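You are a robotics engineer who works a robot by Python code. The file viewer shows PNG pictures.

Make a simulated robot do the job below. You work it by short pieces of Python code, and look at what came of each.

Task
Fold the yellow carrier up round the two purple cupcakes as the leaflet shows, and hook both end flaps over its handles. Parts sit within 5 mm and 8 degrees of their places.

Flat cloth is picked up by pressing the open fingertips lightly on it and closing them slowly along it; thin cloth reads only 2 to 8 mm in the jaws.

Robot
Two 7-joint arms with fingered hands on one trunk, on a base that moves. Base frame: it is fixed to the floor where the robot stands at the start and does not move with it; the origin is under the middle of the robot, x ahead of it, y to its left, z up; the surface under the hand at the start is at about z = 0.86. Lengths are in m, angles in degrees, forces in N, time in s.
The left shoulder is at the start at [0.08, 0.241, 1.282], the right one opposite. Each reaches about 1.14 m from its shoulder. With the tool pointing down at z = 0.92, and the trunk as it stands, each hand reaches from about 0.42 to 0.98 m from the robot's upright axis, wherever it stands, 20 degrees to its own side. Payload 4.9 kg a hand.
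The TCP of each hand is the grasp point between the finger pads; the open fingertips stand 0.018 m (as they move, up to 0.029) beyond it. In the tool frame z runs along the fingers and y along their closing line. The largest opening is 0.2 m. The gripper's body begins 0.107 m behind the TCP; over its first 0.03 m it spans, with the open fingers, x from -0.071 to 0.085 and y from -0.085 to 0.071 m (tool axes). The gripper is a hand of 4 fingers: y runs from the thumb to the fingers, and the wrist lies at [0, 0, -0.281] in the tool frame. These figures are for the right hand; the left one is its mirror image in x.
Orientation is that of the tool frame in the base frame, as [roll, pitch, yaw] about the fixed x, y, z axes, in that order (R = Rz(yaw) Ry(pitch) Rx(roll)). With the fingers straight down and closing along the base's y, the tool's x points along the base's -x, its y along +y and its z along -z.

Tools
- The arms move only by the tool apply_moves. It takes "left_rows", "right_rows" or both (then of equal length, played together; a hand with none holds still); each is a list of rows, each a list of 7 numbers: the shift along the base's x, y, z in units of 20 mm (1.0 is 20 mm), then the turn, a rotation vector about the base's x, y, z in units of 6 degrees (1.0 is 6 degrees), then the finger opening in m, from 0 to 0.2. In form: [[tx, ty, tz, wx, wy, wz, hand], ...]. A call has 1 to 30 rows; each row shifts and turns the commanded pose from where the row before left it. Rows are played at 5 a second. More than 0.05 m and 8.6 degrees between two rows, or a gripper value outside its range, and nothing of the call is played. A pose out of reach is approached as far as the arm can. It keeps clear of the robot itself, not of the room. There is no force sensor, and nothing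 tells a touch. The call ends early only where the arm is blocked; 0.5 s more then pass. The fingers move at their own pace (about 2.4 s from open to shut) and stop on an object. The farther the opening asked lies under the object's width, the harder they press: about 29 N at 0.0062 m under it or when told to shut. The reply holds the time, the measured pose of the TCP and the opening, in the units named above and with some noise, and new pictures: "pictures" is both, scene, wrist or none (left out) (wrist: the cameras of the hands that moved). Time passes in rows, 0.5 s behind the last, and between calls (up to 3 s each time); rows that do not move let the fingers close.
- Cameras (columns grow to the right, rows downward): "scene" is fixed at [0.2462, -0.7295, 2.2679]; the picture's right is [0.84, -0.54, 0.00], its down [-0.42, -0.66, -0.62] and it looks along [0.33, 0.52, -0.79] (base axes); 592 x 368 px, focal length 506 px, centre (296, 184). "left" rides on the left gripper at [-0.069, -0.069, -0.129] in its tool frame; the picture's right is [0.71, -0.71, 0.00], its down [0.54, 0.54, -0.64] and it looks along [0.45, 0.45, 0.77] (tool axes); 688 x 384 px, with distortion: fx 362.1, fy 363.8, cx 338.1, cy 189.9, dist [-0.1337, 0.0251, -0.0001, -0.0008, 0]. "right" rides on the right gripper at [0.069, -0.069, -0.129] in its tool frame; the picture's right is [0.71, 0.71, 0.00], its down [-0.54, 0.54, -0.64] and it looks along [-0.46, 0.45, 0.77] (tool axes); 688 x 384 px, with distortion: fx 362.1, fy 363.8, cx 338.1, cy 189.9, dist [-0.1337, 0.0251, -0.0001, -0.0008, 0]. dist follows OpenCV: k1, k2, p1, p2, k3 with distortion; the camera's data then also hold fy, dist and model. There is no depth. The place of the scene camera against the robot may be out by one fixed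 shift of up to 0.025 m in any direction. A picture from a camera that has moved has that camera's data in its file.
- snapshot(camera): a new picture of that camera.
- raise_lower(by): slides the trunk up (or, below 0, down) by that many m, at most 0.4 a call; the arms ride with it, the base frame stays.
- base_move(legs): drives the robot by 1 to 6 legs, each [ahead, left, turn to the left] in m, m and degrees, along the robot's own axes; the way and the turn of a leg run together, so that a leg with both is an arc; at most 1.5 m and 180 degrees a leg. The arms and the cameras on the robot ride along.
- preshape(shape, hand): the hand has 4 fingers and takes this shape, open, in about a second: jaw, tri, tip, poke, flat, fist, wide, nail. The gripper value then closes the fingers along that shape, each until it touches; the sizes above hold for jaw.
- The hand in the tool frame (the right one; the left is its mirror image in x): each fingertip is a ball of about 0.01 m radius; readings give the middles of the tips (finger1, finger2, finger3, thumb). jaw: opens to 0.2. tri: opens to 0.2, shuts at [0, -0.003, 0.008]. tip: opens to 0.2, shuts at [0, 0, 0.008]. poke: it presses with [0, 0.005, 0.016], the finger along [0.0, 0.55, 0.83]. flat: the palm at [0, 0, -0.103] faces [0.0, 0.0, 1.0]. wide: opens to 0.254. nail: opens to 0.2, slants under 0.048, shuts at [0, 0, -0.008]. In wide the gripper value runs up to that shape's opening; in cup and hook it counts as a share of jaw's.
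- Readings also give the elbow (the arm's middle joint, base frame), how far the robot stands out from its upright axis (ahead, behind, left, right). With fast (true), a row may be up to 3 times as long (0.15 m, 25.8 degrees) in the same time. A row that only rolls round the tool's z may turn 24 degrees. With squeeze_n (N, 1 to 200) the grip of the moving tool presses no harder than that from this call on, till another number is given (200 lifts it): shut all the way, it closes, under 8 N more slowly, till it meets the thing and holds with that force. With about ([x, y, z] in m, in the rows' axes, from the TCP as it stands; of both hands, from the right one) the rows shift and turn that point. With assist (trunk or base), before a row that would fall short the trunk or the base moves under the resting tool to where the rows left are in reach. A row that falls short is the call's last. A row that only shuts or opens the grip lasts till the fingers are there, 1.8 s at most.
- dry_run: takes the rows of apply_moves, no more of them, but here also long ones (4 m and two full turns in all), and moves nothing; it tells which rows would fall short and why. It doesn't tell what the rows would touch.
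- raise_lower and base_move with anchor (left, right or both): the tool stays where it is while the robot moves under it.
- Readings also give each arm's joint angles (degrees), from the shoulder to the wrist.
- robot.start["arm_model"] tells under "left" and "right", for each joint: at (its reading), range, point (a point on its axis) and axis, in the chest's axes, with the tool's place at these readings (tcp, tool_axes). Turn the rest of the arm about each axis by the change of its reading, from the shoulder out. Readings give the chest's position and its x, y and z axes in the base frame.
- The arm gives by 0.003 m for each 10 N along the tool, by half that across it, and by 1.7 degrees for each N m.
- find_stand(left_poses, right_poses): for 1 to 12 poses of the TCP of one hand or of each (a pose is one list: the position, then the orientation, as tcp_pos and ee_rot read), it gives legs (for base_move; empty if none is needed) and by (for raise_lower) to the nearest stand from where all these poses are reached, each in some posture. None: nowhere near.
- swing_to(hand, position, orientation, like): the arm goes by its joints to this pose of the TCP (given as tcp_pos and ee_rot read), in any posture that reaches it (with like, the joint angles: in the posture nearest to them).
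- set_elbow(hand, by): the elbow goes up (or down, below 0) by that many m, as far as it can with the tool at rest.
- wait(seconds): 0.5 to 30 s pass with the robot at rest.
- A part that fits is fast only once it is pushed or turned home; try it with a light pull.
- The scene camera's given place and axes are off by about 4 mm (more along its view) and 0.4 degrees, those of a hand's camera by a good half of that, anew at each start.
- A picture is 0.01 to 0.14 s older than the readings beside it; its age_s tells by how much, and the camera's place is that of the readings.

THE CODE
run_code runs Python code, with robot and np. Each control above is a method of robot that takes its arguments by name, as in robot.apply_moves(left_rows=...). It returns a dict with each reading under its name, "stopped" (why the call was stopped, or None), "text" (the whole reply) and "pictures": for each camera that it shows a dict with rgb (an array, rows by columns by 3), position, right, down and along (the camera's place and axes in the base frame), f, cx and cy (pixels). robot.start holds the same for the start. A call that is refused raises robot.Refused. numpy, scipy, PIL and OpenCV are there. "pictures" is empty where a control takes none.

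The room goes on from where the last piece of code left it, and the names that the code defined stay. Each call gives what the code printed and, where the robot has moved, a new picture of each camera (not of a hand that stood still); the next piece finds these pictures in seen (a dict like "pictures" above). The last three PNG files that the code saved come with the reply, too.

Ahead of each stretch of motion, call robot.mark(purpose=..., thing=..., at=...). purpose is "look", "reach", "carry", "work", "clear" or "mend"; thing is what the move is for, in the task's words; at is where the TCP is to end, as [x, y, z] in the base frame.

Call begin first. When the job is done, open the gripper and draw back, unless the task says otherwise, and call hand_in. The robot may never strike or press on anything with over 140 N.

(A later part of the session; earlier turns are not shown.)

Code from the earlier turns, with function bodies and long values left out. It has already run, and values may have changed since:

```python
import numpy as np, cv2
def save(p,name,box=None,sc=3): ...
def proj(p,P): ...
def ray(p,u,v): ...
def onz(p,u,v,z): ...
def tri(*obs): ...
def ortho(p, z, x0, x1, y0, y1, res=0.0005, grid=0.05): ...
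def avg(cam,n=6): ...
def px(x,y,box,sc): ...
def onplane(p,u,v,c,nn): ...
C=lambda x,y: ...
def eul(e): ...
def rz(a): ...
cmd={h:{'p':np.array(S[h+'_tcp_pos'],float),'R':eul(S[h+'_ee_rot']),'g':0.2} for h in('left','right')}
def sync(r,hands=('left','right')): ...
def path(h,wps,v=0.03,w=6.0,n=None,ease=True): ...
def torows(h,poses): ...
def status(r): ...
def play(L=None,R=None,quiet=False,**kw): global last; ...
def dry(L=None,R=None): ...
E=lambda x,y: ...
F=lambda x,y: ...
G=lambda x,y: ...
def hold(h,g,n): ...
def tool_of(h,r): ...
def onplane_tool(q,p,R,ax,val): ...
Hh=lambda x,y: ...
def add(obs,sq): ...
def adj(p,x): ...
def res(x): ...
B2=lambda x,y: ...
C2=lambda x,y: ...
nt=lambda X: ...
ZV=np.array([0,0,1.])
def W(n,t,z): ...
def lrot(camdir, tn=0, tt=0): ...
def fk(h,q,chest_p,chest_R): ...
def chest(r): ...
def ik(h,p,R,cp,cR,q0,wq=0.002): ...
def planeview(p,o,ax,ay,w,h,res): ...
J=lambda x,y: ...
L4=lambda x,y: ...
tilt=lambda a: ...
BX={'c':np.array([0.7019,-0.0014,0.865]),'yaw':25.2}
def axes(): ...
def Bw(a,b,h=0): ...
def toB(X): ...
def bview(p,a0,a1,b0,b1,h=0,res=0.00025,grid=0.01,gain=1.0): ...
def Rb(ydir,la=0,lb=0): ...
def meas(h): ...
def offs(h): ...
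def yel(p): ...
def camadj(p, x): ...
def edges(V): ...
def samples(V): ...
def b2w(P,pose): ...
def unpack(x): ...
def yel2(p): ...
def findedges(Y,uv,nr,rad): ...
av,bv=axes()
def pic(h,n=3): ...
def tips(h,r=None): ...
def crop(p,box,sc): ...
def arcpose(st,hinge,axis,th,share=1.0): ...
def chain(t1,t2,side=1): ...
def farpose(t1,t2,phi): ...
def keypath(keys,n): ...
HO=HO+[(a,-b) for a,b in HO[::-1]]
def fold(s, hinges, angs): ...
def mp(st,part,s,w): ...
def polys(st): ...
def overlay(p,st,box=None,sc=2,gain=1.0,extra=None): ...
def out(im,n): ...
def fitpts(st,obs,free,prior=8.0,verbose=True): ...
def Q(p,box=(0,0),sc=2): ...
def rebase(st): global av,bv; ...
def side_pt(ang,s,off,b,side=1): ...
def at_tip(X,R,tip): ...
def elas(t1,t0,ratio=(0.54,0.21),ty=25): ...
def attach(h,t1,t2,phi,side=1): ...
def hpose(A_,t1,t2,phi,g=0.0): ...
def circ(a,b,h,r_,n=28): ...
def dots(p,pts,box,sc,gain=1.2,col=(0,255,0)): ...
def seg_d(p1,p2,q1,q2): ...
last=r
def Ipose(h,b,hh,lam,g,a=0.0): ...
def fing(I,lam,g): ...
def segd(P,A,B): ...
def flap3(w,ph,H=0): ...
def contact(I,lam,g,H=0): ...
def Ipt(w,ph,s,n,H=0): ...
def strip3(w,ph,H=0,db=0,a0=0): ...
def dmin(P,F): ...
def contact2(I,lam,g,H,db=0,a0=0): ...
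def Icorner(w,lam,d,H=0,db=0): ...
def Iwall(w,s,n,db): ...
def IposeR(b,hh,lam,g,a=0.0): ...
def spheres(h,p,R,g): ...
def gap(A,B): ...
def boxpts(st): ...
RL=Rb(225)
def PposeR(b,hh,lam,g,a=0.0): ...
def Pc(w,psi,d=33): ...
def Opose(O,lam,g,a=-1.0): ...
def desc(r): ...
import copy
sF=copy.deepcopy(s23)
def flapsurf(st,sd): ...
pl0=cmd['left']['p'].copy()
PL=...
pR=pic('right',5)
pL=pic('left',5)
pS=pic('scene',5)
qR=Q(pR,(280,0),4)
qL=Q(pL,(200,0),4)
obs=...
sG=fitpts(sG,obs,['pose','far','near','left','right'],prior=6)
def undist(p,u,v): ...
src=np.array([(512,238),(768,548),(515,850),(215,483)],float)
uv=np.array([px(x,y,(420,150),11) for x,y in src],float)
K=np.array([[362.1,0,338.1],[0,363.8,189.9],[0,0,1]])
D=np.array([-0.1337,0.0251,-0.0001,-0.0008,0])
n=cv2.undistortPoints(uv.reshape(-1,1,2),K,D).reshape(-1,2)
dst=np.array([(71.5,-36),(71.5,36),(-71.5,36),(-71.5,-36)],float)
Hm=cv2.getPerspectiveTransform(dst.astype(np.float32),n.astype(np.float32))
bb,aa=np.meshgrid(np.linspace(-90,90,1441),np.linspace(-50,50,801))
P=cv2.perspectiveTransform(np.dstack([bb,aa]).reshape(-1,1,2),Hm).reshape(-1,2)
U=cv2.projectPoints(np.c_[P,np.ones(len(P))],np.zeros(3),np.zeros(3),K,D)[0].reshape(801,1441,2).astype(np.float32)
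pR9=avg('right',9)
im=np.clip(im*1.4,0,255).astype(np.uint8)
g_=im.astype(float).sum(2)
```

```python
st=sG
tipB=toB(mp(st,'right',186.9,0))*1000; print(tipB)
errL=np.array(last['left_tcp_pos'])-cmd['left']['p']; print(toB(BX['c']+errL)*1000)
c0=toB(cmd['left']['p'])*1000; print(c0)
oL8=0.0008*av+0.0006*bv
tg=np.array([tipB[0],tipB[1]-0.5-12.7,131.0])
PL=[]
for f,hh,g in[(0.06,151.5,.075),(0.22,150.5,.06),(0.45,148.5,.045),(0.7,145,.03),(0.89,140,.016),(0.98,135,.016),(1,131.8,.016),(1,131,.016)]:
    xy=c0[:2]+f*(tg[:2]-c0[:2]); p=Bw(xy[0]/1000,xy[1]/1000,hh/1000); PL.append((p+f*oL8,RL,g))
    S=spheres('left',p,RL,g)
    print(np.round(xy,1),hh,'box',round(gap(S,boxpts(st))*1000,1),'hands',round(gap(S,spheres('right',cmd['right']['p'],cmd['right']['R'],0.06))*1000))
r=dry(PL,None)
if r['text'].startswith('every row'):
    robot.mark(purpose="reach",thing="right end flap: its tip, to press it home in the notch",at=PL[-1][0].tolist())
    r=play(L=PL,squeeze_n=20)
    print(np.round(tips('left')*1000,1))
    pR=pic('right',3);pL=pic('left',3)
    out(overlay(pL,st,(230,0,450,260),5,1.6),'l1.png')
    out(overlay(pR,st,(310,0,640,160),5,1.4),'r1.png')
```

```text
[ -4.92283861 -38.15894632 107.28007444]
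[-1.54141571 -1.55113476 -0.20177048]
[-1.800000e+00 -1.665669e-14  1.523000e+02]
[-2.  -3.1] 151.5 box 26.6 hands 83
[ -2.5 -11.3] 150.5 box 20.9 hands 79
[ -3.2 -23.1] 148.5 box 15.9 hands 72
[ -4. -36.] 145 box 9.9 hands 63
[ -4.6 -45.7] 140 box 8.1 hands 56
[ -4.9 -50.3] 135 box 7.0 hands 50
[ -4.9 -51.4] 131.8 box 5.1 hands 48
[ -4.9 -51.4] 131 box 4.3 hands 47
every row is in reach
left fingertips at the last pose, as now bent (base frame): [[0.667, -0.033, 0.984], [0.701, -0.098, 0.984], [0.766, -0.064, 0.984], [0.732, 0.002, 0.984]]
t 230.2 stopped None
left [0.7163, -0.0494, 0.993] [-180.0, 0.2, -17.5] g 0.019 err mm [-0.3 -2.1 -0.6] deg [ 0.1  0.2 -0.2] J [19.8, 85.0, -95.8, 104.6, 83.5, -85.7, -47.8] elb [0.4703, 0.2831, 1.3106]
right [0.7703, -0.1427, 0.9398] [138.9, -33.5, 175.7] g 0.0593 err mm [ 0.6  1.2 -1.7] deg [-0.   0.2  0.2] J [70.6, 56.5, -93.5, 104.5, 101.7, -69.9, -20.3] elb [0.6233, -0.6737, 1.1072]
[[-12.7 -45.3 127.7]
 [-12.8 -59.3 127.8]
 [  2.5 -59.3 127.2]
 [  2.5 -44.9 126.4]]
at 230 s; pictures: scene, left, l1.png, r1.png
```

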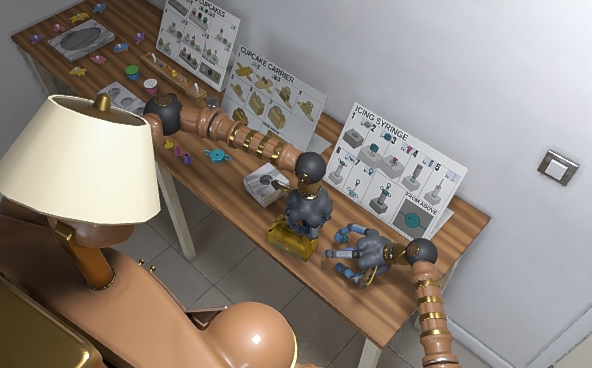

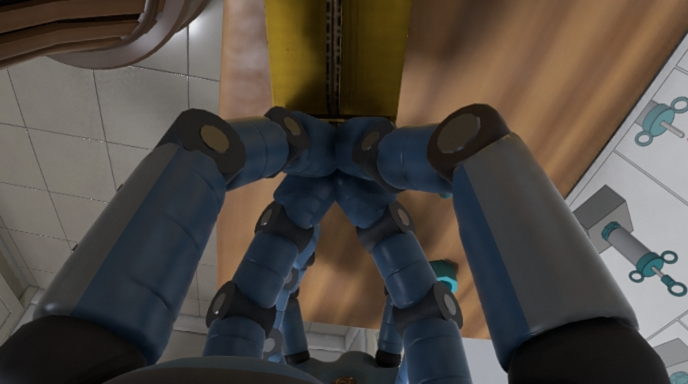

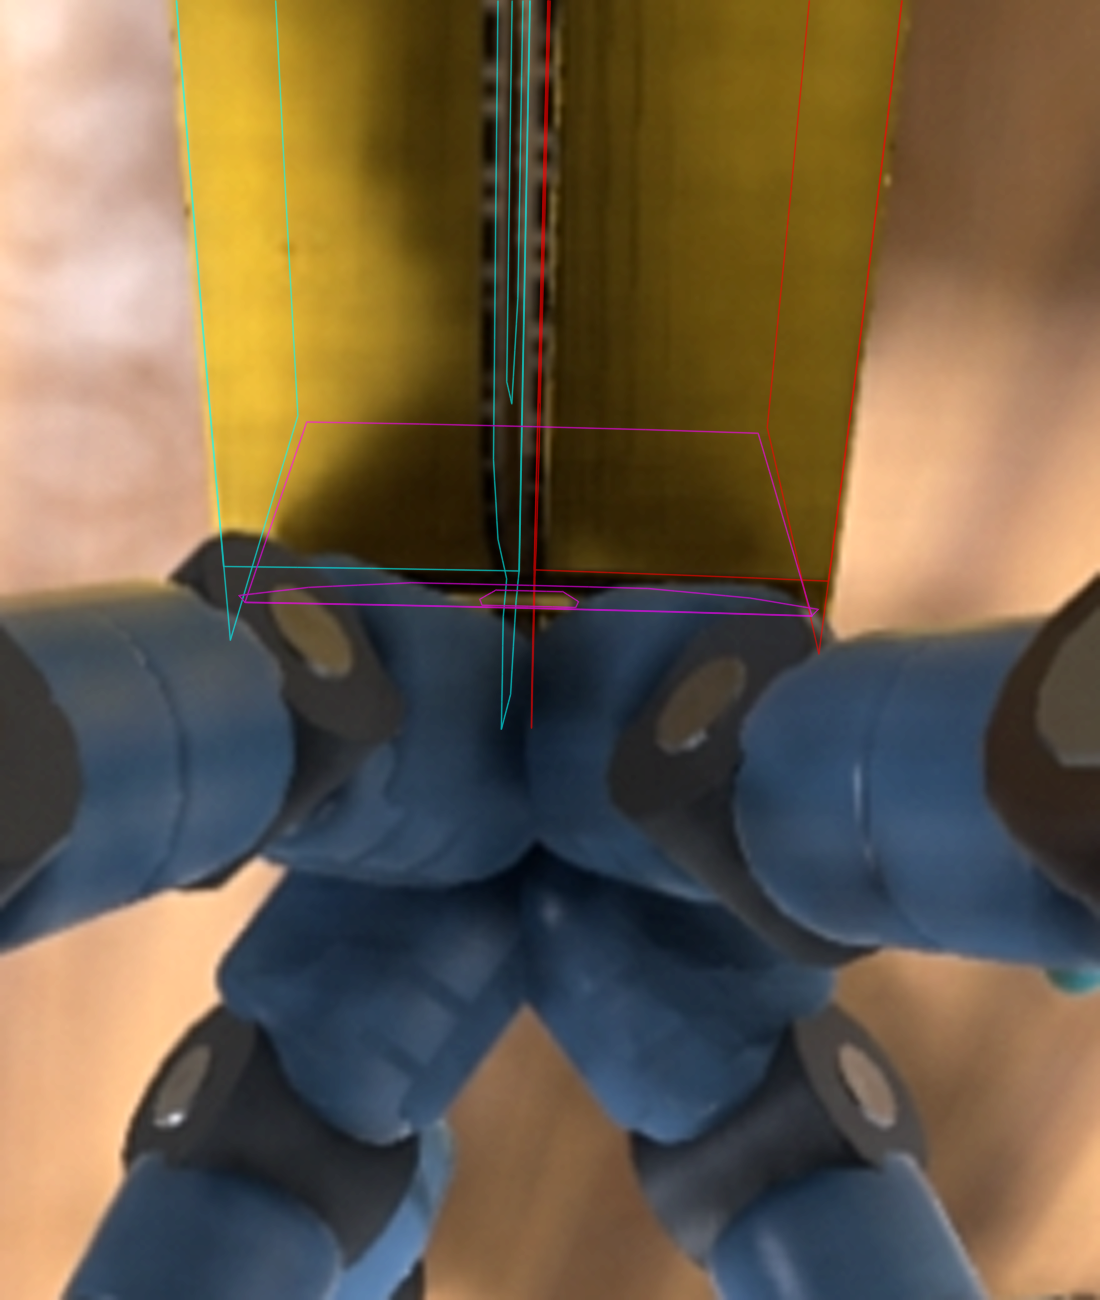

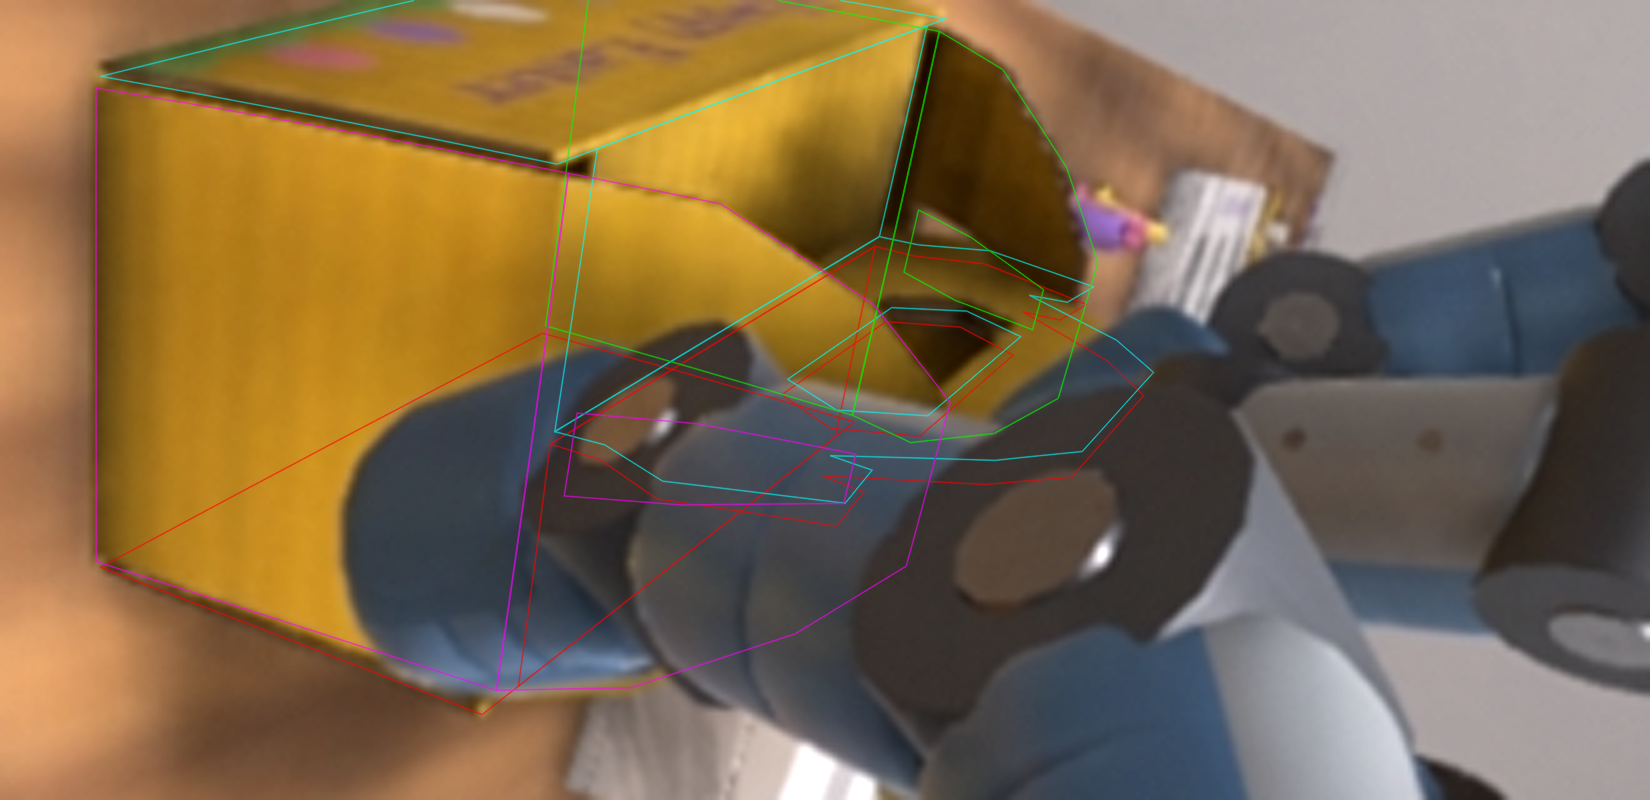

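```python
pl0=cmd['left']['p'].copy()
PL=[(pl0+ZV*dz/1000+bv*db/1000,RL,0.020) for dz,db in[(0,0),(-0.5,-0.2),(-2.3,-0.4),(-4.5,-0.5),(-6.3,-0.3),(-7.8,0),(-9,0.3),(-9.7,0.5)]]
robot.mark(purpose="work",thing="right end flap: press it home in the handles' notch",at=PL[-1][0].tolist())
r=play(L=PL,squeeze_n=20)
print(np.round(tips('left')*1000,1))
pR=pic('right',3);pL=pic('left',3)
out(overlay(pL,st,(230,0,450,260),5,1.6),'l1.png')
out(overlay(pR,st,(310,0,640,160),5,1.4),'r1.png')
```

```text
t 231.9 stopped None
left [0.7176, -0.0482, 0.9824] [-180.0, 0.3, -17.5] g 0.0194 err mm [ 1.2 -1.3 -1.5] deg [ 0.1  0.3 -0.2] J [19.8, 84.3, -96.4, 104.1, 82.8, -85.4, -48.1] elb [0.4662, 0.2823, 1.307]
right [0.7703, -0.1426, 0.9399] [138.9, -33.5, 175.7] g 0.0593 err mm [ 0.6  1.3 -1.6] deg [-0.   0.2  0.2] J [70.6, 56.5, -93.5, 104.5, 101.7, -69.9, -20.3] elb [0.6247, -0.6717, 1.1059]
[[-17.9 -37.1 112.1]
 [-17.2 -66.4 111.8]
 [  9.4 -65.3 111.5]
 [ 10.3 -37.7 112. ]]
at 232 s; pictures: scene, left, l1.png, r1.png
```

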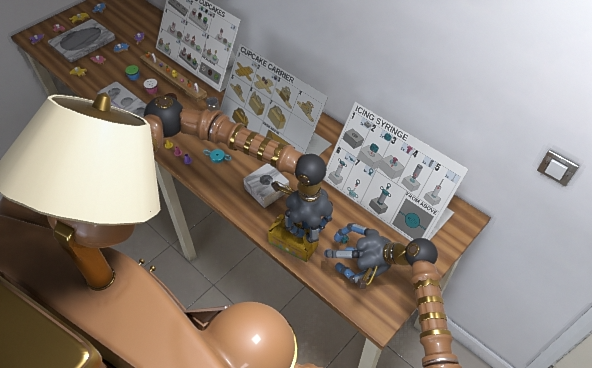

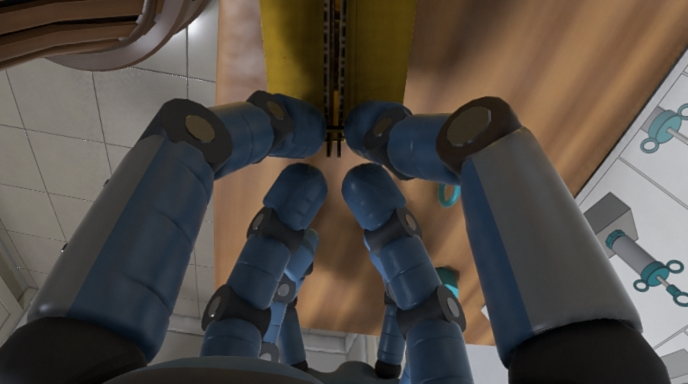

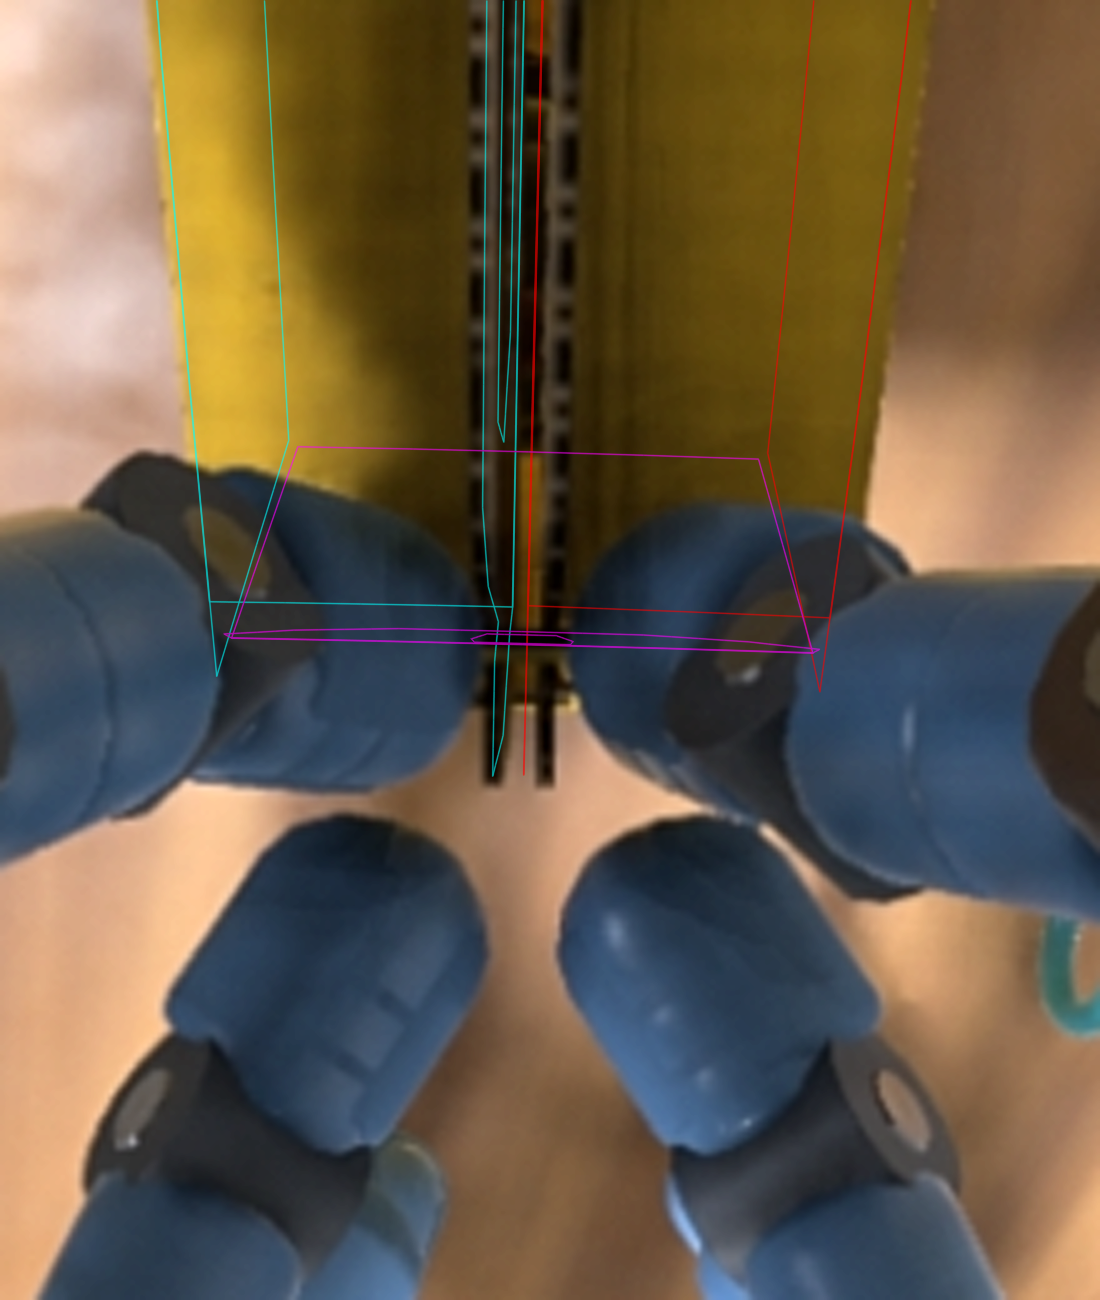

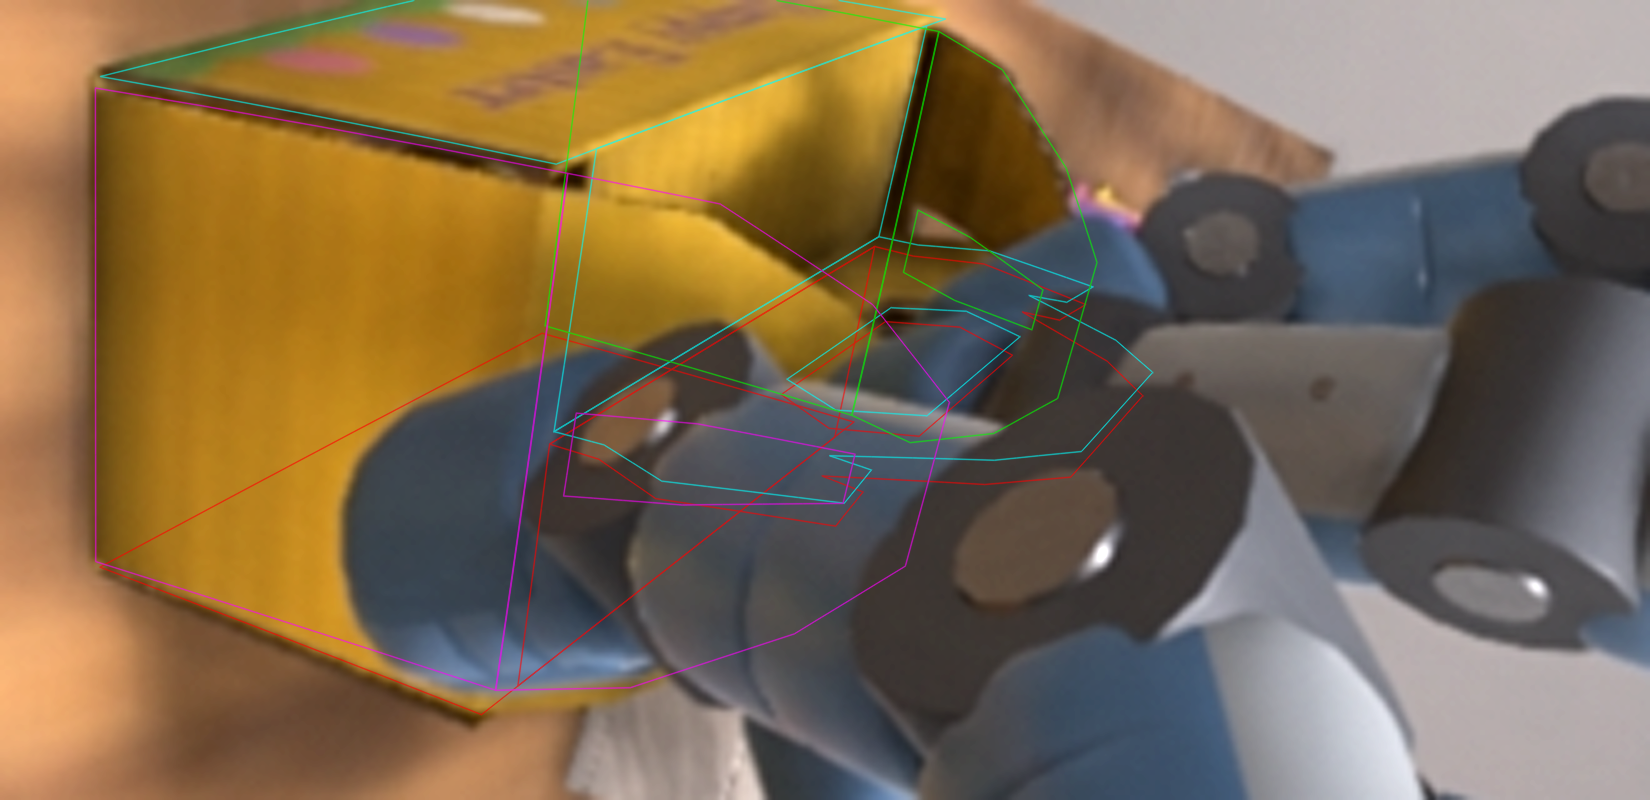

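```python
pl0=cmd['left']['p'].copy()
PL=[(pl0+ZV*dz/1000+bv*db/1000,RL,g) for dz,db,g in[(1,0,.02),(3,0,.02),(7,0,.024),(14,2,.036),(24,10,.05),(34,24,.064),(42,41,.078),(47,56,.09),(49,66,.09),(50,70,.09)]]
print([round(gap(spheres('left',*q),boxpts(dict(st,right=[90,38])))*1000,1) for q in PL])
robot.mark(purpose="clear",thing="right end flap of the yellow carrier",at=PL[-1][0].tolist())
r=play(L=PL,squeeze_n=20)
pR=pic('right',5);pL=pic('left',5);pS=pic('scene',5)
out(np.clip(crop(pL,(240,0,430,230),6)*1.5,0,255).astype(np.uint8),'l2.png')
out(np.clip(crop(pR,(310,0,570,160),6)*1.4,0,255).astype(np.uint8),'r2.png')
save(pS,'s.png',(245,200,345,280),12)
```

```text
[np.float64(-0.9), np.float64(1.0), np.float64(3.3), np.float64(8.0), np.float64(15.4), np.float64(26.1), np.float64(35.9), np.float64(43.3), np.float64(43.1), np.float64(43.7)]
t 234.3 stopped None
left [0.6844, 0.0134, 1.0339] [-180.0, 0.1, -17.5] g 0.0907 err mm [ 0.6 -1.7 -0. ] deg [ 0.   0.1 -0.2] J [28.9, 87.6, -93.5, 111.3, 86.2, -87.7, -50.5] elb [0.4187, 0.3377, 1.3358]
right [0.7704, -0.1427, 0.9398] [138.9, -33.5, 175.7] g 0.0593 err mm [ 0.7  1.2 -1.7] deg [-0.   0.2  0.2] J [70.7, 56.3, -93.6, 104.3, 101.7, -69.8, -20.6] elb [0.6263, -0.673, 1.1087]
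at 234 s; pictures: scene, left, l2.png, r2.png, s.png
```

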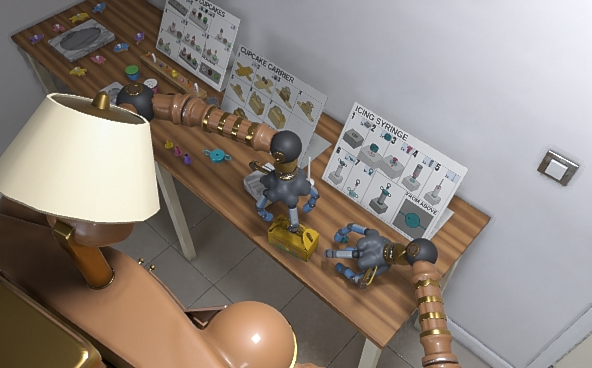

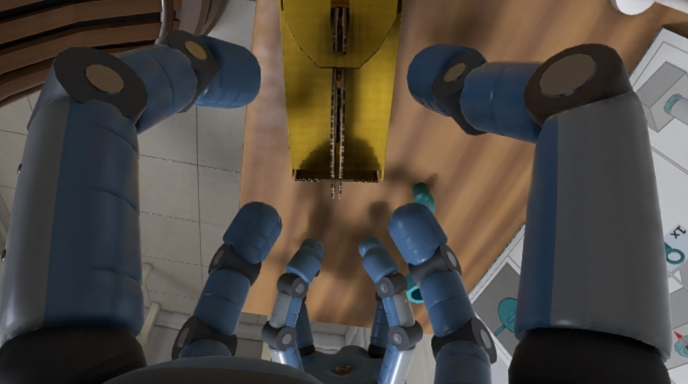

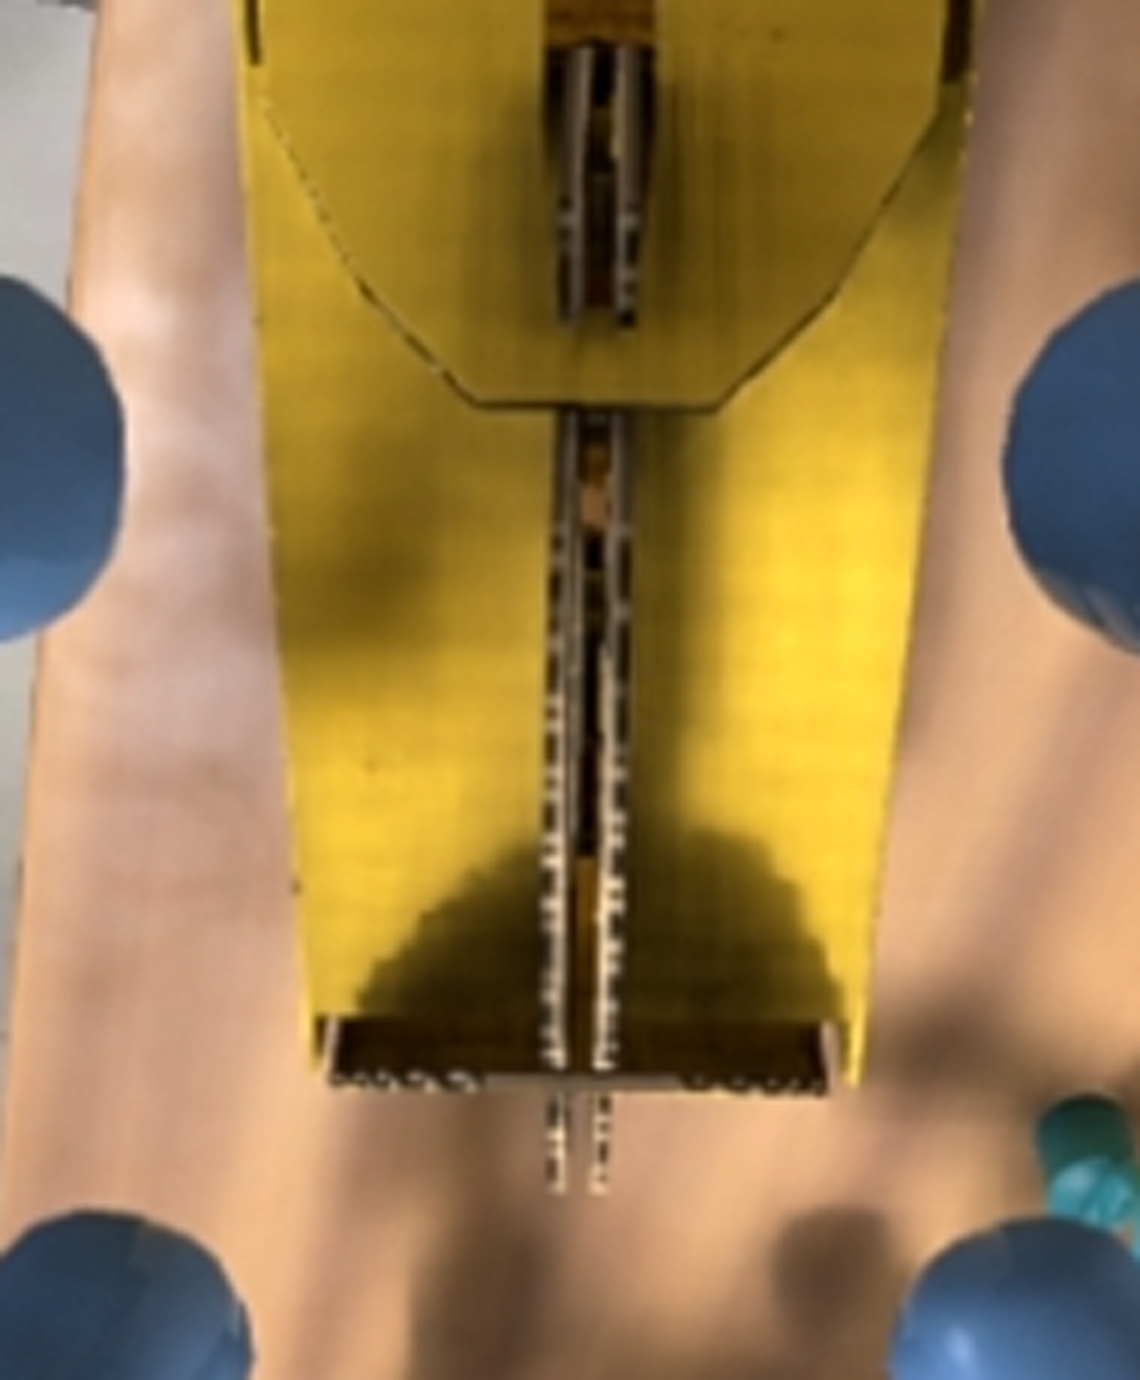

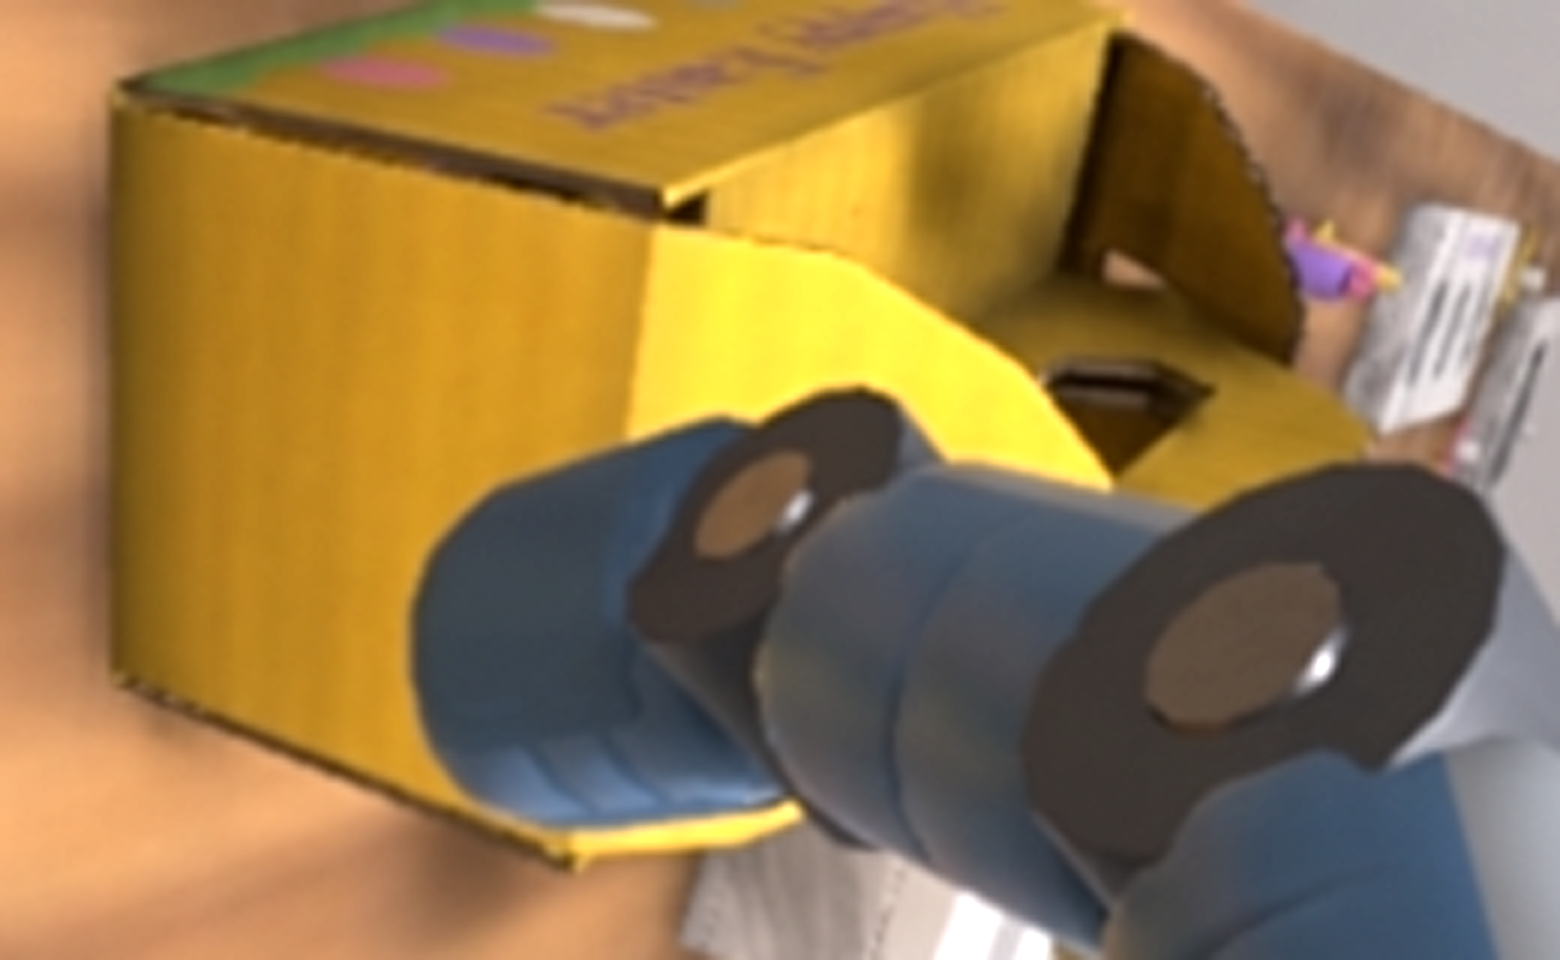

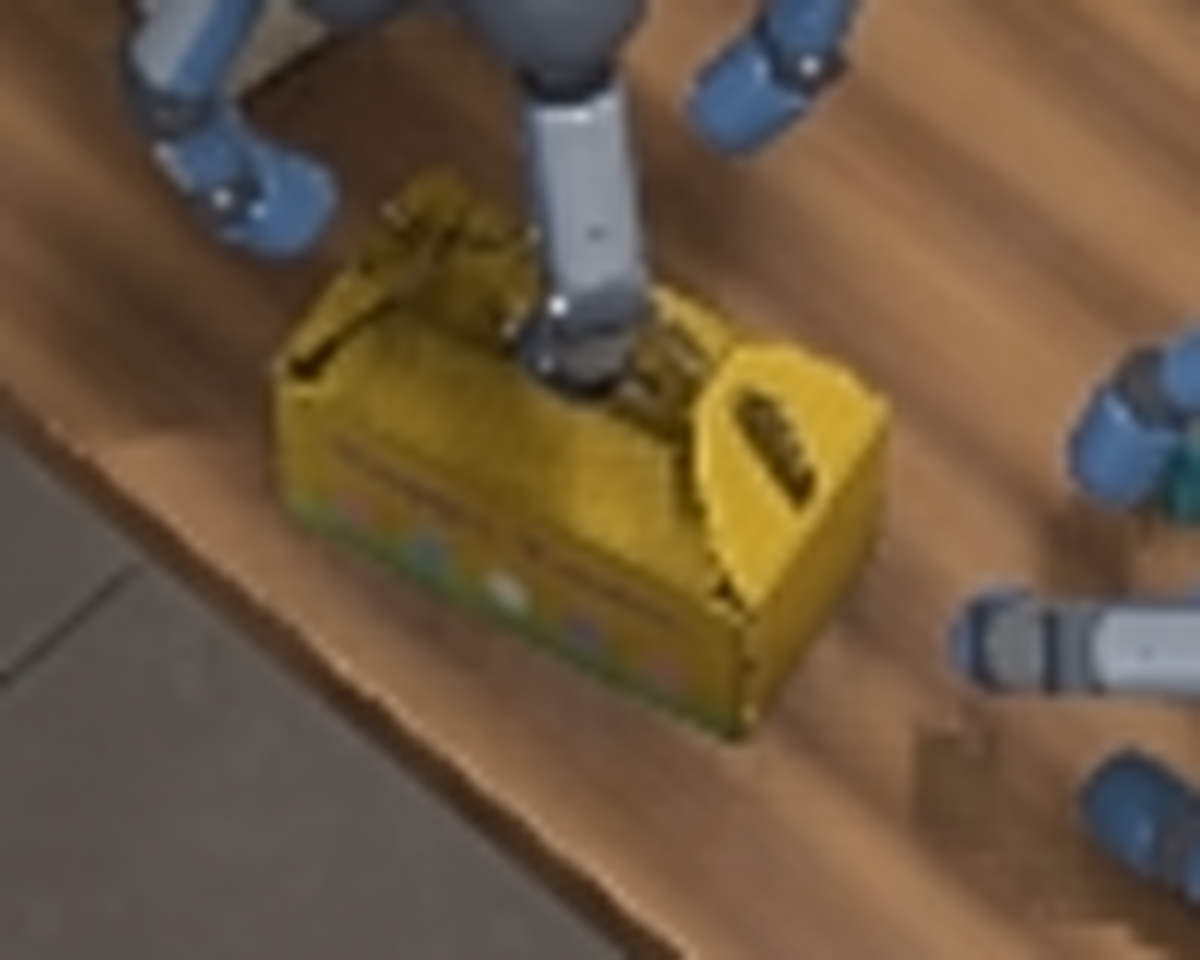

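```python
qR=Q(pR,(310,0),6); qL=Q(pL,(240,0),6)
obs=[(qR(665,195),'near',102,-70),(qR(120,88),'near',35.5,-70),(qR(120,684),'far',35.5,-70),(qR(575,862),'far',102,-70),(qR(1125,17),'near',102,70),
(qR(656,223),'right',137,-34.2),(qR(840,254),'right',154.9,-32.1),(qR(1025,368),'right',174.9,-22),(qR(1112,478),'right',186.9,-11),(qR(580,852),'right',137,34.2),(qR(752,845),'right',154.9,32.1),
(qR(1205,85),'left',154.9,-32.1),(qR(1275,200),'left',174.9,-22),(qR(1302,308),'left',186.9,-11),
(qL(314,1070),'near',102,-70),(qL(853,1085),'far',102,-70),(qL(310,1015),'near',102,-60),(qL(856,1022),'far',102,-60),
(qL(485,1080),'right',186.9,-11),(qL(682,1084),'right',186.9,11),(qL(557,1193),'near',174.5,-57.8),(qL(598,1194),'far',174.5,-57.8),
(qL(476,404),'left',186.9,-11),(qL(716,409),'left',186.9,11),(qL(570,327),'near',173.4,45.5),(qL(626,327),'far',173.4,45.5),(qL(364,290),'left',174.9,-22),(qL(835,295),'left',174.9,22),(qL(262,95),'left',154.9,-32.1),(qL(939,100),'left',154.9,32.1),
(qL(578,45),'near',144,60),(qL(625,45),'far',144,60)][:-2]
sH=copy.deepcopy(st); sH['right']=[90,37]
sH=fitpts(sH,obs,['pose','far','near','left','right'],prior=6)
for sd in('left','right'): print(sd,[(toB(mp(sH,sd,x,0))*1000).round(1) for x in(71,137,177,187)])
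for sd in('near','far'): print(sd,[(toB(mp(sH,sd,*v))*1000).round(1) for v in [(102,0),(137,0),(192.7,0)]+HO[10:13]])
out(overlay(pL,sH,(240,0,430,230),6,1.5),'l1.png')
out(overlay(pR,sH,(310,0,570,160),6,1.4),'r1.png')
```

```text
{'pose': [-3.7, 1.5, -1.2], 'far': [89.3, 92.3, -92.7], 'near': [89.1, 92.3, -93.4], 'left': [90.0, 39.5], 'right': [90.6, 37.7]} res [0.8 1.3 0.9 1.  1.9 0.7 0.4 0.6 0.3 0.8 2.2 1.2 0.9 0.1 1.4 0.4 0.7 1.
 0.5 0.3 0.3 0.5 0.4 0.5 0.2 0.4 1.  0.3 1.  2.4]
left [array([-2.3, 72.5, -0.9]), array([-2.3, 72.5, 65.1]), array([-2.8, 47. , 95.9]), array([ -2.9,  40.6, 103.6])]
right [array([ -5.2, -69.5,  -0.9]), array([ -5.2, -68.8,  65.1]), array([ -4.7, -44. ,  96.5]), array([ -4.5, -37.8, 104.3])]
near [array([-40.3,   2.3,  65.6]), array([-5.3,  1.6, 64.7]), array([ -7.3,   1.6, 120.4]), array([ -7.3, -42.9,  95.3]), array([ -7.5, -43.9, 101.1]), array([ -7.8, -56.2, 102.2])]
far [array([32.6,  0.8, 65.6]), array([-2.4,  1.5, 64.7]), array([ -1.2,   1.5, 120.4]), array([ -2.6, -43. ,  95.3]), array([ -2.5, -44. , 101.1]), array([ -2.7, -56.3, 102.2])]
at 234 s; pictures: l1.png, r1.png
```

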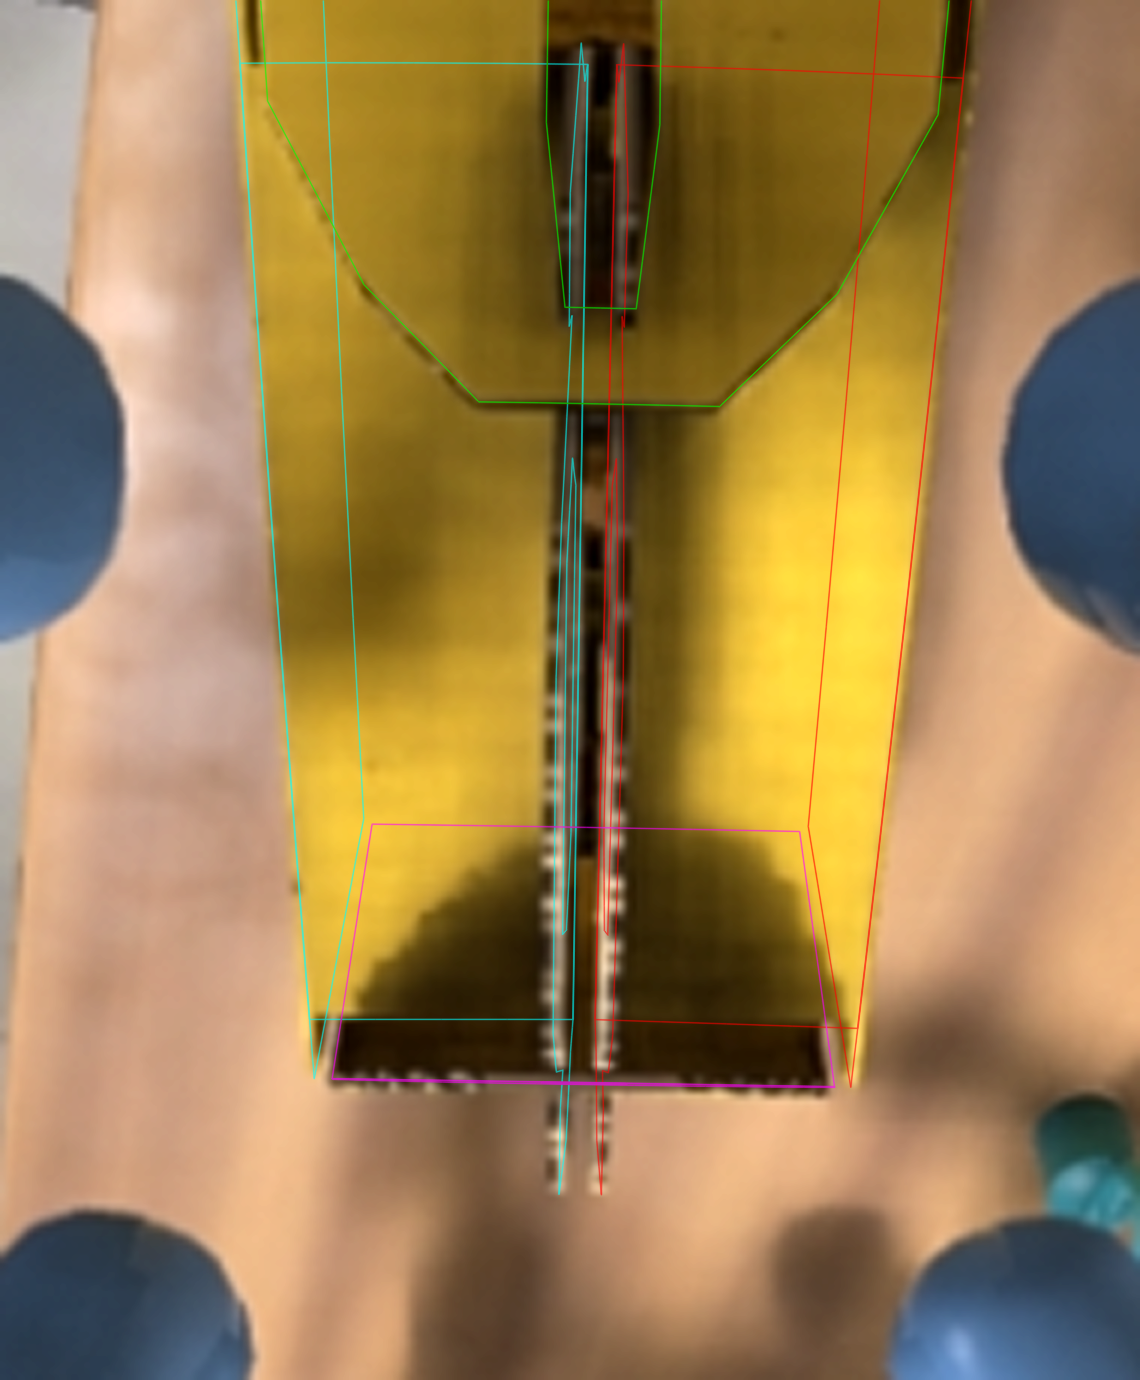

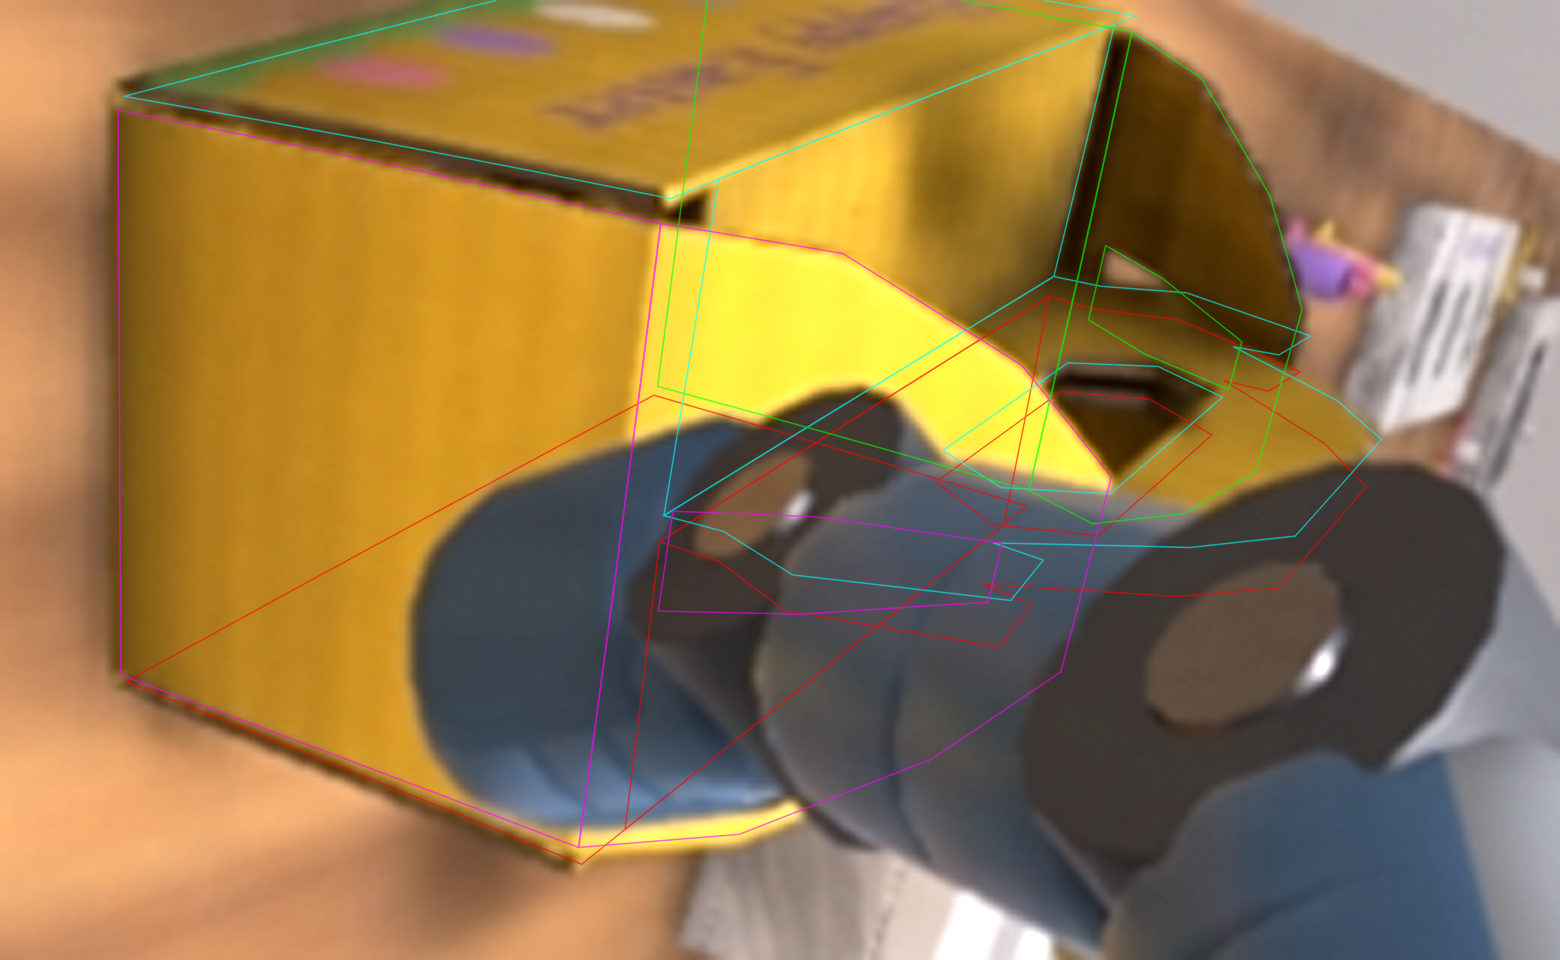

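```python
PL=path('left',[(Bw(-0.05,0.15,0.25),RL,0.09)],n=8)
PR=path('right',[(Bw(-0.05,-0.22,0.20),Rb(45,0,-35),0.09)],n=8)
r=dry(PL,PR)
if r['text'].startswith('every row'):
    robot.mark(purpose="clear",thing="the yellow carrier",at=PL[-1][0].tolist())
    r=play(L=PL,R=PR,squeeze_n=20)
    pS=pic('scene',5); pL=pic('left',3)
    s0=robot.start['pictures']['scene']
    A=np.concatenate([crop(s0,(0,0,520,350),3)[:,:,:3].astype(np.uint8)[::1],crop(pS,(0,0,520,350),3).clip(0,255).astype(np.uint8)],0)
    out(A,'cmp.png')
    save(pS,'s.png',(245,200,345,280),12)
    save(pL,'l2.png',(200,60,520,320),4)
```

```text
every row is in reach
left fingertips at the last pose, as now bent (base frame): [[0.53, 0.124, 1.103], [0.566, 0.056, 1.103], [0.635, 0.092, 1.103], [0.599, 0.161, 1.103]]
right fingertips at the last pose, as now bent (base frame): [[0.719, -0.207, 1.072], [0.768, -0.181, 1.072], [0.79, -0.221, 1.04], [0.74, -0.248, 1.04]]
t 236.4 stopped None
left [0.5827, 0.1088, 1.1112] [179.9, 0.1, -17.5] g 0.0907 err mm [ 0.1 -0.3 -1.4] deg [-0.1  0.1 -0.2] J [47.4, 92.6, -85.3, 125.7, 94.7, -92.3, -54.6] elb [0.2964, 0.411, 1.3721]
right [0.7566, -0.2169, 1.0628] [153.7, -23.9, 168.4] g 0.0887 err mm [2.  1.6 0.2] deg [-0. -0.  0.] J [73.5, 73.0, -86.3, 120.2, 102.5, -77.4, -2.7] elb [0.655, -0.731, 1.2213]
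at 236 s; pictures: scene, right, left, s.png, l2.png
```

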